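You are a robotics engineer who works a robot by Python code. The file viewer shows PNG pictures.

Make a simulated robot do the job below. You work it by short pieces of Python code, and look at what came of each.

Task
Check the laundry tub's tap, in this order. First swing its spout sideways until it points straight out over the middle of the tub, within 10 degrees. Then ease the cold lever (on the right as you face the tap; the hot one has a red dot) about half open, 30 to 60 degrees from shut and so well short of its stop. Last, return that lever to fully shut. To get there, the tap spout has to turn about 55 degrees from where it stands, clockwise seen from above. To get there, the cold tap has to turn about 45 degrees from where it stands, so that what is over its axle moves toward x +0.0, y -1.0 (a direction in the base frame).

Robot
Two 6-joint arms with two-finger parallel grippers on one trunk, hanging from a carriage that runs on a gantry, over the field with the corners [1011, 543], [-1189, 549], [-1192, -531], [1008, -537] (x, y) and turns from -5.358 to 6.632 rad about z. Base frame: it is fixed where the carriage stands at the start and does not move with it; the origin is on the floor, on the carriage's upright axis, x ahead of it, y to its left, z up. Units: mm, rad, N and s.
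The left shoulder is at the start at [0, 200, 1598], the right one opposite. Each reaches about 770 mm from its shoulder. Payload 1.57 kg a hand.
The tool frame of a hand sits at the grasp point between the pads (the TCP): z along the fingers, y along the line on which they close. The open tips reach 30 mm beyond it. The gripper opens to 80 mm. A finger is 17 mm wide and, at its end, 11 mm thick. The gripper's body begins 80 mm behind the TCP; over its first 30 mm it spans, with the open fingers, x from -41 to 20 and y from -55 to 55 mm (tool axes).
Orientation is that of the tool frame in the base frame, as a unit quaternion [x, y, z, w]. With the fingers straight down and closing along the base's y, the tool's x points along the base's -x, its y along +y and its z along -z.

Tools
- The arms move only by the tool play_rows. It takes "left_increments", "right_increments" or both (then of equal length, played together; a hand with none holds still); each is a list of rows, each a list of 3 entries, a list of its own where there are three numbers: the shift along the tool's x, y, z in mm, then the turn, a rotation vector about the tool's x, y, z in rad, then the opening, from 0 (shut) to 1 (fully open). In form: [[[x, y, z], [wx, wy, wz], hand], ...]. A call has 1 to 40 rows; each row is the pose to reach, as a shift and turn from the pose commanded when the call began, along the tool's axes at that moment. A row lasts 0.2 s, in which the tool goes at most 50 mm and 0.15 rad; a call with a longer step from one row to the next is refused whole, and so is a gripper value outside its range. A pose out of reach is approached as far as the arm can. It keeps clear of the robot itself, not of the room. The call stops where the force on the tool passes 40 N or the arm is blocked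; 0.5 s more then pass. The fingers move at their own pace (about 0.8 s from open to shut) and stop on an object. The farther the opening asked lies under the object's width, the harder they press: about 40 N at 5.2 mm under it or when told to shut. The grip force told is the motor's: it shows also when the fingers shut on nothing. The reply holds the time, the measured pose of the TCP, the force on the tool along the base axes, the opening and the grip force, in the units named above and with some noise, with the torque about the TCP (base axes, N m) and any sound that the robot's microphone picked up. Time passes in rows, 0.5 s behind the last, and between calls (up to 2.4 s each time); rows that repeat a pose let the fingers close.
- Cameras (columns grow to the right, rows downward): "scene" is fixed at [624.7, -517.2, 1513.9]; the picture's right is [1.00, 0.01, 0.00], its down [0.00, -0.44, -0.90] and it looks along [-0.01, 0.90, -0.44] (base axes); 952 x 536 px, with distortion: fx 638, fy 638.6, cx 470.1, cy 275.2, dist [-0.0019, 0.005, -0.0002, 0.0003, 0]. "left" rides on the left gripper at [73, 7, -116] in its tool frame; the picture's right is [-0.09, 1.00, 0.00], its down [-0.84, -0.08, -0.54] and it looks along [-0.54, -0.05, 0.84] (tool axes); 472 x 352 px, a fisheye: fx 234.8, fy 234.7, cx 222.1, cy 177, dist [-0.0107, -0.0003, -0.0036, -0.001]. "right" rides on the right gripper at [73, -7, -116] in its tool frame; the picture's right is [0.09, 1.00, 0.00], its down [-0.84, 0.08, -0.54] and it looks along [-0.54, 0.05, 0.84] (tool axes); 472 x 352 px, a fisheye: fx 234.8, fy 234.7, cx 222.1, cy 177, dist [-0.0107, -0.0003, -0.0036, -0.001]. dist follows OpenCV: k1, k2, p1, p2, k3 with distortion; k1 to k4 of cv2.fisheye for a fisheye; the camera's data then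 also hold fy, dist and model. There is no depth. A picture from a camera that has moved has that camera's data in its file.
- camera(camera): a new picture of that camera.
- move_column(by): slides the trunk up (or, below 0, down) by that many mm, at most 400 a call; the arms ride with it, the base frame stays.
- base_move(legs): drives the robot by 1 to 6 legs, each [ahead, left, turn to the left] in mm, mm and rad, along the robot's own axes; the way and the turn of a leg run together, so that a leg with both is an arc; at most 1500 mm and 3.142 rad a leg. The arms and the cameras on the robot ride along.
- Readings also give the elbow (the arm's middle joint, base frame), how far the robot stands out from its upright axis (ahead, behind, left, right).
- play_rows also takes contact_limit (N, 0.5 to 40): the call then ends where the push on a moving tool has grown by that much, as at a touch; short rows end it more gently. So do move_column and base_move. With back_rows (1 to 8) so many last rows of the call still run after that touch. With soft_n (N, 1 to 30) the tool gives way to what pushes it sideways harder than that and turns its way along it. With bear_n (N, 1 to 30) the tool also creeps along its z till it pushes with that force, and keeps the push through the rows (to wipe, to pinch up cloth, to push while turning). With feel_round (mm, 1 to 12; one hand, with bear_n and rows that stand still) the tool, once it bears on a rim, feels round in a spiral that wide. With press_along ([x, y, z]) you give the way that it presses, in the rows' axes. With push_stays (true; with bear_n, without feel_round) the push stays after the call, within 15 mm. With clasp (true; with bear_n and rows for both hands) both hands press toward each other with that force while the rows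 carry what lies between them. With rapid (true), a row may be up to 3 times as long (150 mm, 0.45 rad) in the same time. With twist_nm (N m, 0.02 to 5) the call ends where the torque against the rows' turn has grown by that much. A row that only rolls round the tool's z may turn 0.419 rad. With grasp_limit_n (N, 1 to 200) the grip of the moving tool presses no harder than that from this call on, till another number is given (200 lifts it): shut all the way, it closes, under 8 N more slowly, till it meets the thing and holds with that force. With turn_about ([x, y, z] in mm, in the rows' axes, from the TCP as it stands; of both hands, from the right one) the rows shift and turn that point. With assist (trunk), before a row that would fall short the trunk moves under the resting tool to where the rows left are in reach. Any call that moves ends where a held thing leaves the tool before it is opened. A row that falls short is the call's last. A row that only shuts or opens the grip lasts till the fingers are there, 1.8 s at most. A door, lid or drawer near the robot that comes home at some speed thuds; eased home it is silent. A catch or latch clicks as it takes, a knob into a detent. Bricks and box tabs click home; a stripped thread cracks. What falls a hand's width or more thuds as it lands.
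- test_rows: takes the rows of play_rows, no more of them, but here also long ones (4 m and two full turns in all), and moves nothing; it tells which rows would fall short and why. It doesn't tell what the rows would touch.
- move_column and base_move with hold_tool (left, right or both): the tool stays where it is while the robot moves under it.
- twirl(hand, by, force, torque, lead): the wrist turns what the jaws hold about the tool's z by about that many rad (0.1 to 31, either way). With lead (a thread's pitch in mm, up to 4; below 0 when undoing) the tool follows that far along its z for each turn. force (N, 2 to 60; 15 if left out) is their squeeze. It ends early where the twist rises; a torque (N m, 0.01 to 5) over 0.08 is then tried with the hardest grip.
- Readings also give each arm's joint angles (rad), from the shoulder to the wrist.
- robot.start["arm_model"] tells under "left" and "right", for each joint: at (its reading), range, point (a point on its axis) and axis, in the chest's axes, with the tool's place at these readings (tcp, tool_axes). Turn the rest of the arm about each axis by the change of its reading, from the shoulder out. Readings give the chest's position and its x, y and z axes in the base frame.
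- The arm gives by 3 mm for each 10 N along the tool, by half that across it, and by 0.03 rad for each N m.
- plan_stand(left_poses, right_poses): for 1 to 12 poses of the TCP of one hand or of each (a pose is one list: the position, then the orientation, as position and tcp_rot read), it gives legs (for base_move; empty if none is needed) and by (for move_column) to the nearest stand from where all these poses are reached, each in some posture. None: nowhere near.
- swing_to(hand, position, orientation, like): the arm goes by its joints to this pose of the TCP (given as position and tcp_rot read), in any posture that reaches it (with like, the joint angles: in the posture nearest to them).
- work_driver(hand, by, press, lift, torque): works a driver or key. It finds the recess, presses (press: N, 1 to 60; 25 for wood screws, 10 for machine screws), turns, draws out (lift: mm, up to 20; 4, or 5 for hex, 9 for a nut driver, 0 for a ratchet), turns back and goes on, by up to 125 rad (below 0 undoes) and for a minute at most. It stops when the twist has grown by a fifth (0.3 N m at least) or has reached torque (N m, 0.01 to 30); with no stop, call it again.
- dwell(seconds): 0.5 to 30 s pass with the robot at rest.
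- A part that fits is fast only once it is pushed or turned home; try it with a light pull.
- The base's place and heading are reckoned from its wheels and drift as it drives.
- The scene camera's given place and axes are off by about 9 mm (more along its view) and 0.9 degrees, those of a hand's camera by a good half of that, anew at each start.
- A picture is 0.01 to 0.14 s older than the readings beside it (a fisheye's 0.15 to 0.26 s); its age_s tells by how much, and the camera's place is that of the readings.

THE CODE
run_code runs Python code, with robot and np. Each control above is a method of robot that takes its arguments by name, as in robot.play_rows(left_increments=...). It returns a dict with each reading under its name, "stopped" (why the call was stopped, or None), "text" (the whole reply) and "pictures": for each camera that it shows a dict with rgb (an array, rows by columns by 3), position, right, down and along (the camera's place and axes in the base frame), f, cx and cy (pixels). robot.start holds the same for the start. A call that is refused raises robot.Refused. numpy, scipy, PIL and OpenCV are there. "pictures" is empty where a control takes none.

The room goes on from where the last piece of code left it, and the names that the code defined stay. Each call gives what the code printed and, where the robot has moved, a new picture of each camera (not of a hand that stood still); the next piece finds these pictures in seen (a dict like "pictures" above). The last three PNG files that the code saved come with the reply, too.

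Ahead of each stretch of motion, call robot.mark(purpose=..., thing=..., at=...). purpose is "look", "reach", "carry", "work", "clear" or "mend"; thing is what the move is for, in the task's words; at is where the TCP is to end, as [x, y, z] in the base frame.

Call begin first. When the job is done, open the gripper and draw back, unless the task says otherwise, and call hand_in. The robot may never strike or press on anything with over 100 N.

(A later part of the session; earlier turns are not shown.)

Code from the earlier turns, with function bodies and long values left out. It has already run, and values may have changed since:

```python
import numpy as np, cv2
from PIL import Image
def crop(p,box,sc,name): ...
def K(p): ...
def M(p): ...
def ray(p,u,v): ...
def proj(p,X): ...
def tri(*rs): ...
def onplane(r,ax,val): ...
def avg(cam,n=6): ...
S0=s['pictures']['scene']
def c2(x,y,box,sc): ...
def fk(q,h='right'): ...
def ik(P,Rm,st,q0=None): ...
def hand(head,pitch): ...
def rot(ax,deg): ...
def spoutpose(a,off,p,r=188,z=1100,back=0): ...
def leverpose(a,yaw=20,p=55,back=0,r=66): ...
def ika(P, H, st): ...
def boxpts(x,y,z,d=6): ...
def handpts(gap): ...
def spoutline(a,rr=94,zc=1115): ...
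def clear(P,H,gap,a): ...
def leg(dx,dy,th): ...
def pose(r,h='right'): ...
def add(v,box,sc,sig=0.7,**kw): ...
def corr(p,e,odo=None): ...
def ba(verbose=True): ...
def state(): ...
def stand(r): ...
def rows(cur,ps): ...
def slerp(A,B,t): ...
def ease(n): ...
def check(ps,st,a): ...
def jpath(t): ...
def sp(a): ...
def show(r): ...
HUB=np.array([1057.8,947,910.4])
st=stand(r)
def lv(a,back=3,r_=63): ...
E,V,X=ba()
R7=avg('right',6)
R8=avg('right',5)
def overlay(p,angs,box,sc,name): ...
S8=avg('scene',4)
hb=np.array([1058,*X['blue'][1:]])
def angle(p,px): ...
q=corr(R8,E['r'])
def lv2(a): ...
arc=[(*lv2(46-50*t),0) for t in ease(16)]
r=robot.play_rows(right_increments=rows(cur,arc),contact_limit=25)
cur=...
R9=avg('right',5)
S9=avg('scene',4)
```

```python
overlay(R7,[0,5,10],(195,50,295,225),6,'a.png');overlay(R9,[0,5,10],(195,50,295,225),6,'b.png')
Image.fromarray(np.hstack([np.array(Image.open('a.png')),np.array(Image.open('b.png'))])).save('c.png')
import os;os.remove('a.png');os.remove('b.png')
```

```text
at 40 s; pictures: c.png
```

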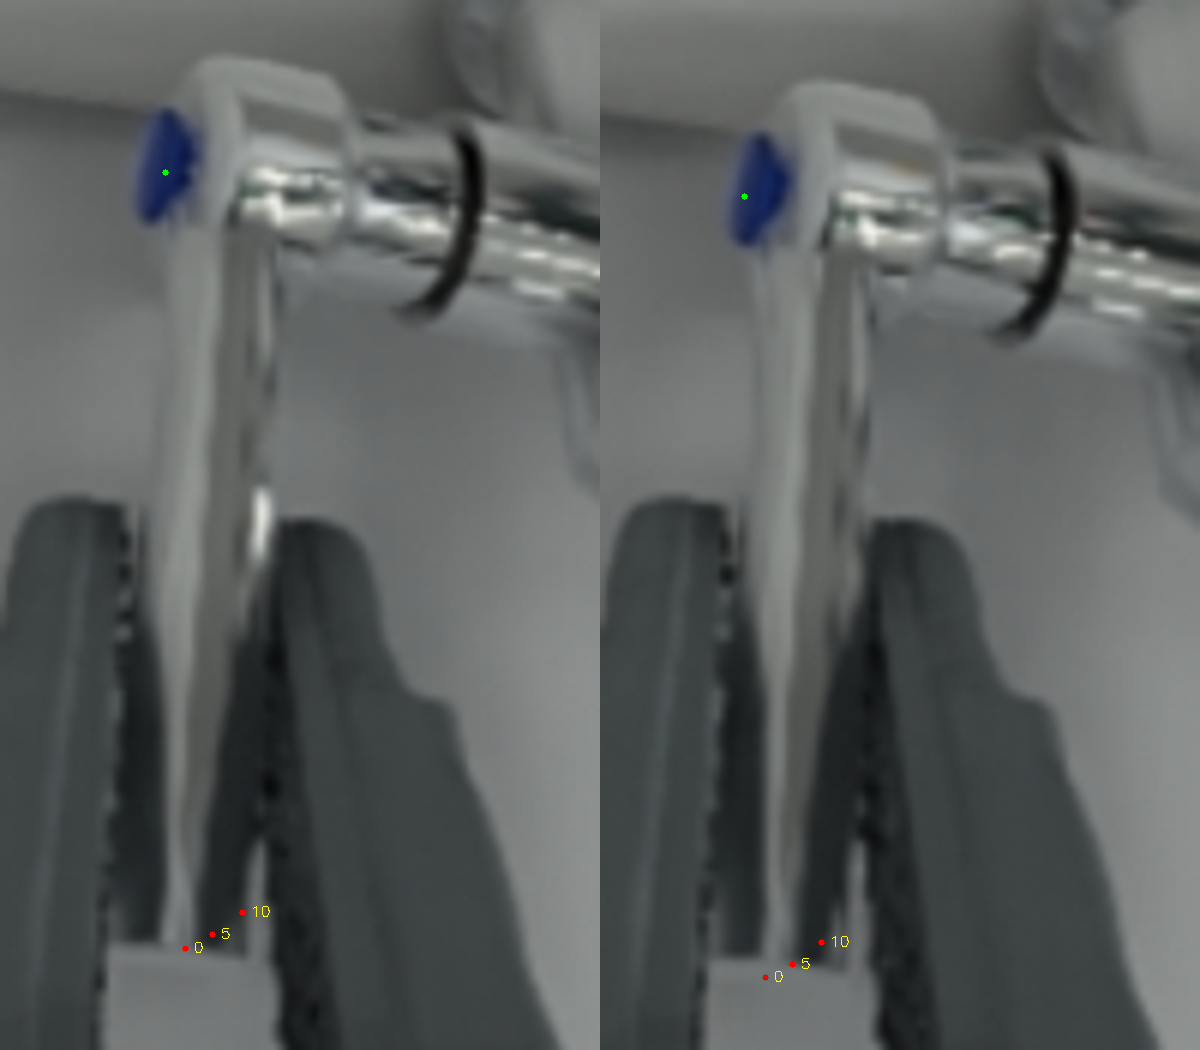

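```python
arc=[(*lv2(a),0) for a in np.linspace(-5,-10,6)]
r=robot.play_rows(right_increments=rows(cur,arc),contact_limit=7);show(r)
if r['stopped'] is None: cur=arc[-1][:2]
print('axle torque',np.cross((pose(r)[0]-hb)/1000,r['right_force'])[0]+r['right_wrist_torque'][0])
R10=avg('right',5)
def side(a,b):
    overlay(a,[0,5,10],(195,50,295,225),6,'a.png');overlay(b,[0,5,10],(195,50,295,225),6,'b.png')
    Image.fromarray(np.hstack([np.array(Image.open('a.png')),np.array(Image.open('b.png'))])).save('c.png');os.remove('a.png');os.remove('b.png')
side(R7,R10)
```

```text
stopped in row 4 (right hand): the force on the tool changed by as much as was asked; the commanded pose now lies on the row's line, as far along as the tool got time_s: 40.9
right_position: [1064.0, 946.7, 972.4]
right_tcp_rot: [0.721, -0.586, -0.319, -0.183]
right_force: [1.0, -1.3, -0.1]
right_wrist_torque: [-0.12, 0.28, -0.02]
right_finger_gap: 13.0
right_grasp_force: 14.4
right_joint angles: [-0.326, 0.607, 0.0, 0.841, 0.173, -0.71, -0.089]
right_elbow: [1167.7, 576.9, 1197.8]
right joints allow a turn about the tool's z of: [2.967, -2.967]
trunk travel left (down, up): [-427.0, 209.0]
chest position: [1007.9, 406.3, 1426.4]
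stopped in row 4 (right hand): the force on the tool changed by as much as was asked; the commanded pose now lies on the row's line, as far along as the tool got
axle torque -0.03819653419378602
at 41 s; pictures: scene, c.png
```

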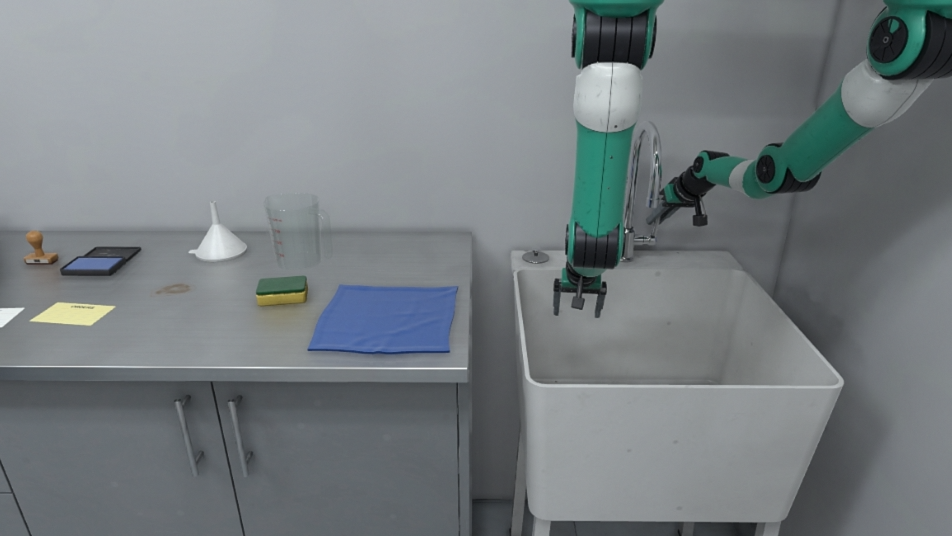

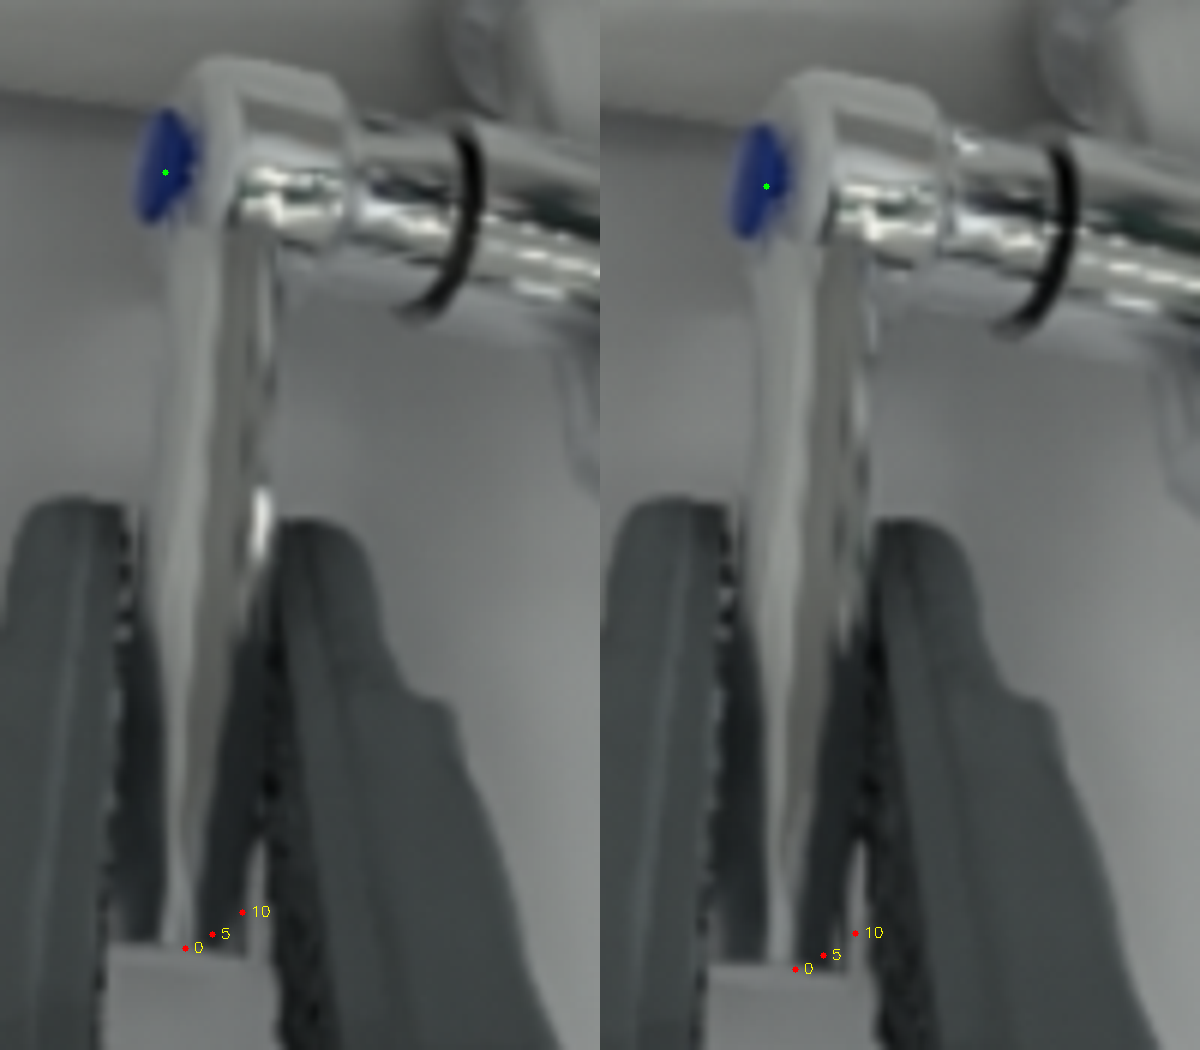

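```python
cur=pose(r);Pa,Ha=cur
Pe=np.array([1135,790,990.]);He=hand(100,36)
C1=Pa+np.array([22,-75,22.])
ps=[(Pa,Ha,.45)]+[((1-t)**2*Pa+2*t*(1-t)*C1+t*t*Pe,slerp(Ha,He,t),.45+.55*max(0,(t-.4)/.6)) for t in ease(11)]
cl=np.array([clear(p,h,g*80,0) for p,h,g in ps]);print(cl[:,0],min(ika(p,h,st)[4] for p,h,g in ps))
ps=[(p,h,min(g,1)) for p,h,g in ps]
tt=robot.test_rows(right_increments=rows(cur,ps))['text'];print(tt)
if 'would fall short' not in tt and cl[:,0].min()>22:
    robot.mark(purpose="clear",thing="cold lever",at=Pe.tolist())
    r=robot.play_rows(right_increments=rows(cur,ps));show(r)
    R11=avg('right',5);overlay(R11,[0,10],(200,60,380,220),6,'a.png')
    S11=avg('scene',6)
    Image.fromarray(np.hstack([S0['rgb'][190:270,620:680],S11['rgb'][190:270,620:680]])).resize((1200,800),Image.BICUBIC).save('b.png')
```

```text
[26 27 29 33 45 59 62 66 71 77 84 86] -0.8596472839060953
every row is in reach
None time_s: 44.1
right_position: [1134.0, 792.1, 991.2]
right_tcp_rot: [0.682, -0.571, -0.348, -0.297]
right_force: [-0.1, 0.3, -1.1]
right_wrist_torque: [0.02, -0.02, 0.0]
right_finger_gap: 77.9
right_grasp_force: 0.1
right_joint angles: [-0.307, -0.124, 0.0, 1.836, -0.023, -0.763, 0.017]
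right_elbow: [1209.3, 376.5, 1123.3]
right joints allow a turn about the tool's z of: [2.967, -2.967]
trunk travel left (down, up): [-427.0, 209.0]
chest position: [1007.8, 406.4, 1426.5]
at 44 s; pictures: scene, right, a.png, b.png
```

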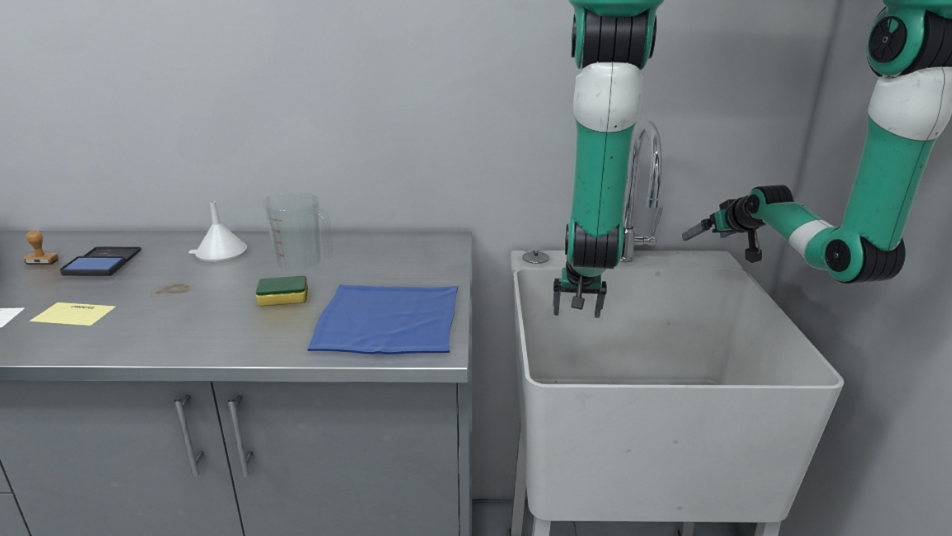

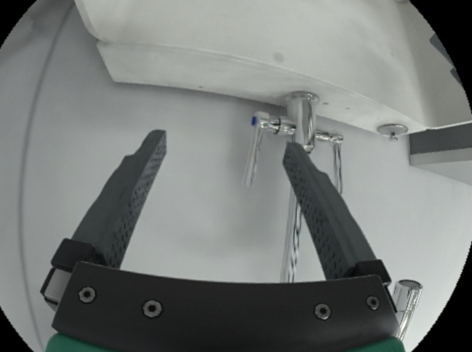

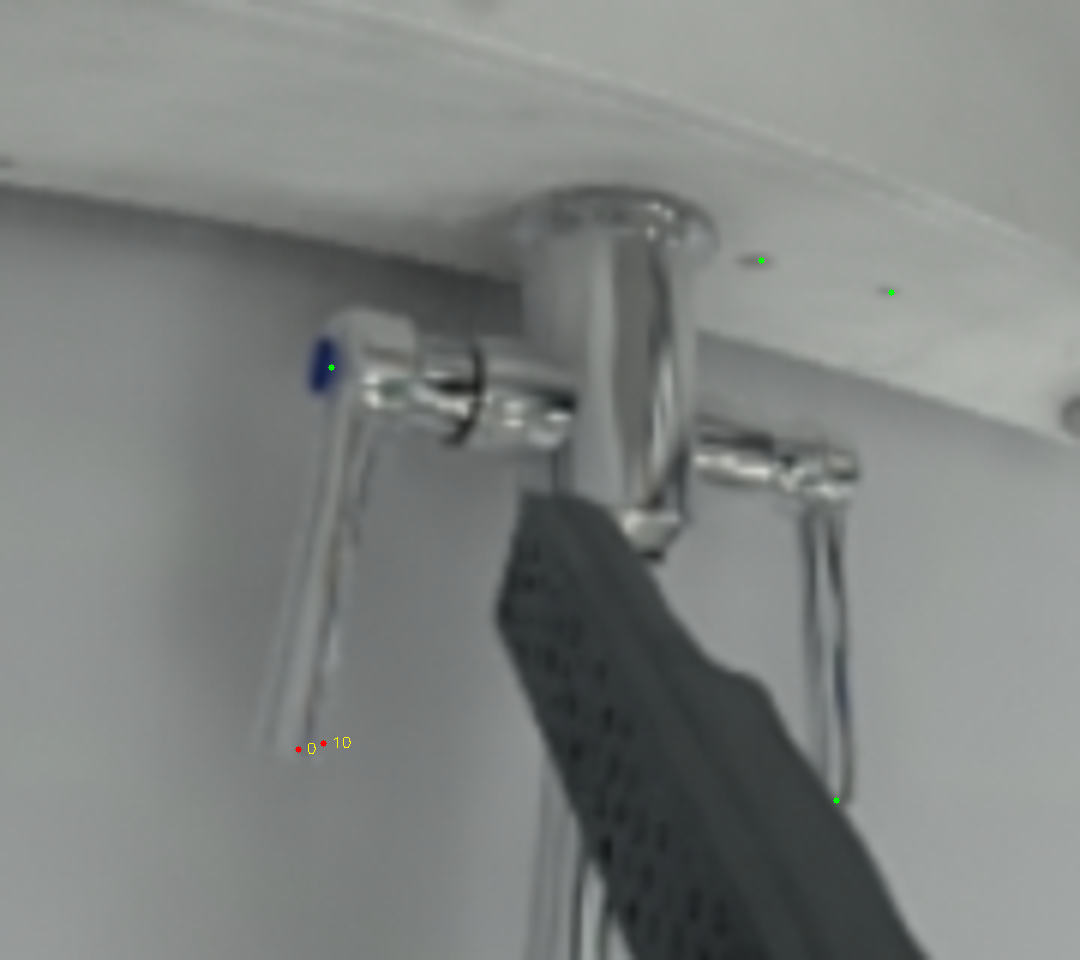

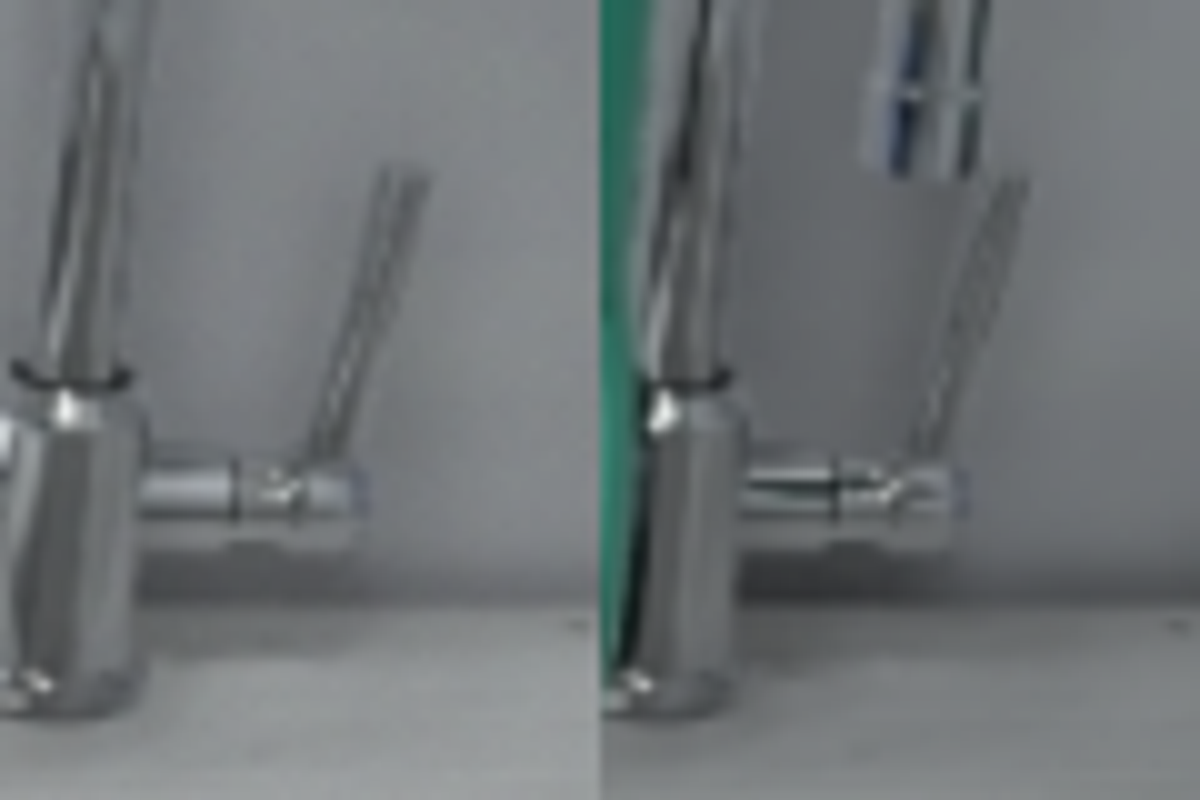

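```python
robot.mark(purpose="clear",thing="laundry tub",at=[1134,792,1161])
r=robot.move_column(by=170);print(r['stopped'],r['left_position'],r['right_position'],r['left_force'],r['right_force'])
S12=avg('scene',5);crop(S12,(590,110,720,270),6,'c.png')
```

```text
None [849.8, 749.8, 999.3] [1134.3, 791.8, 1160.2] [1.4, 0.4, 0.3] [1.3, 0.7, 0.1]
at 47 s; pictures: scene, right, left, c.png
```

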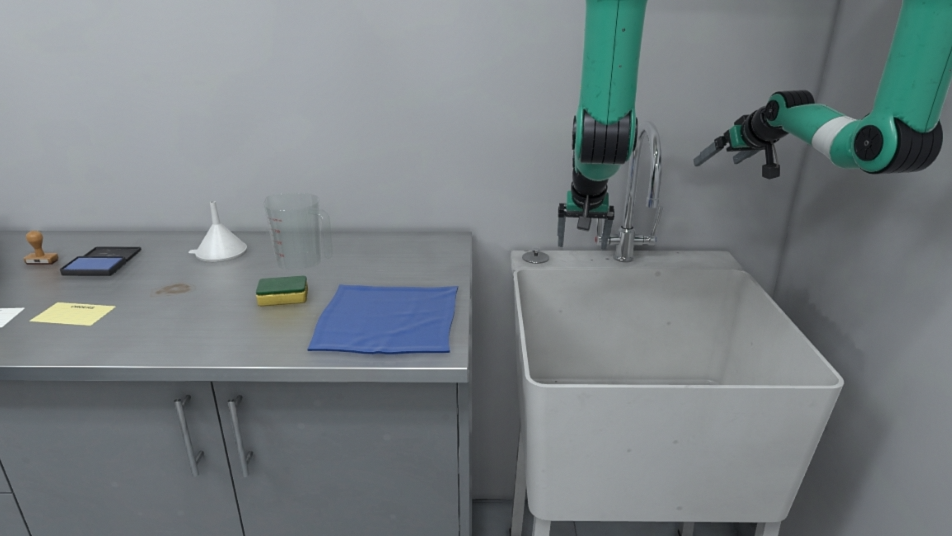

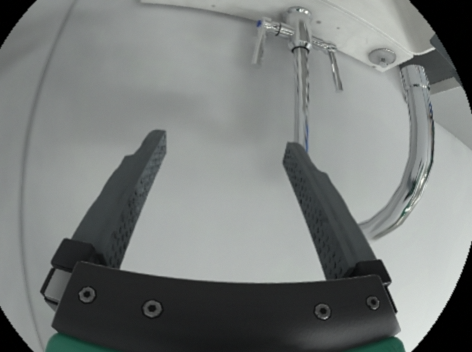

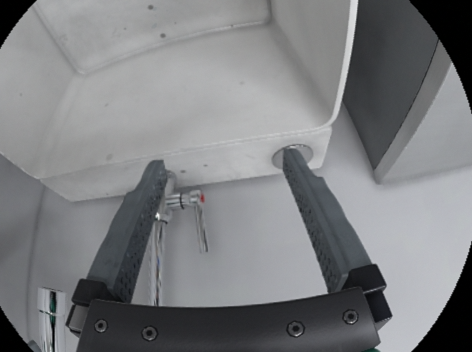

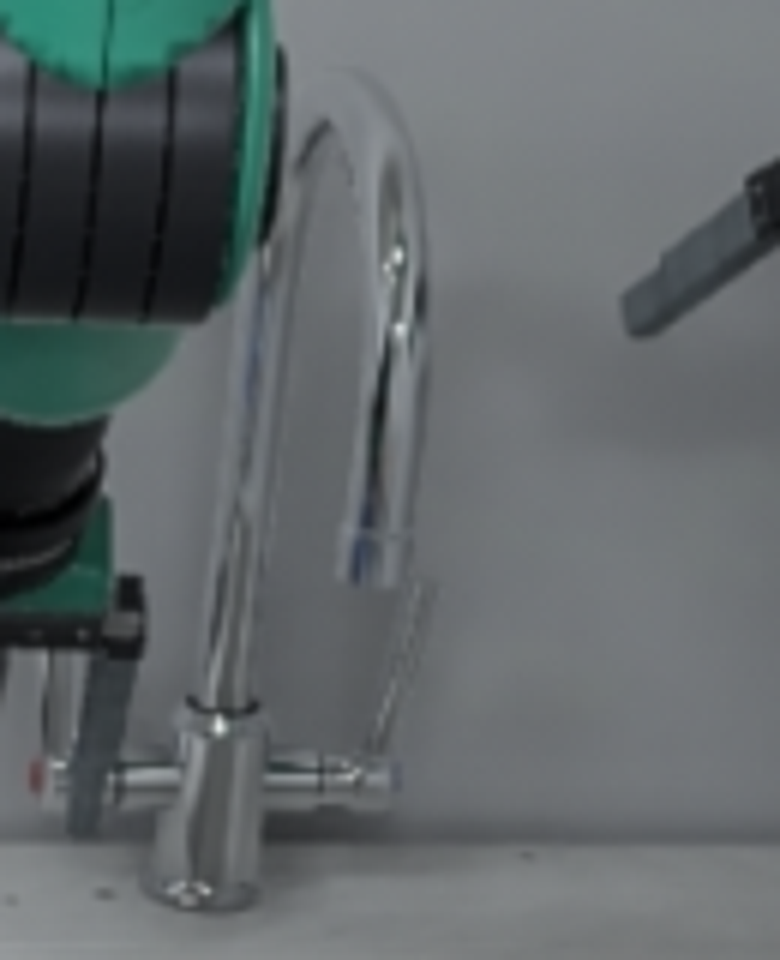

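Request:
hand_in()

```text
Handed in.
```

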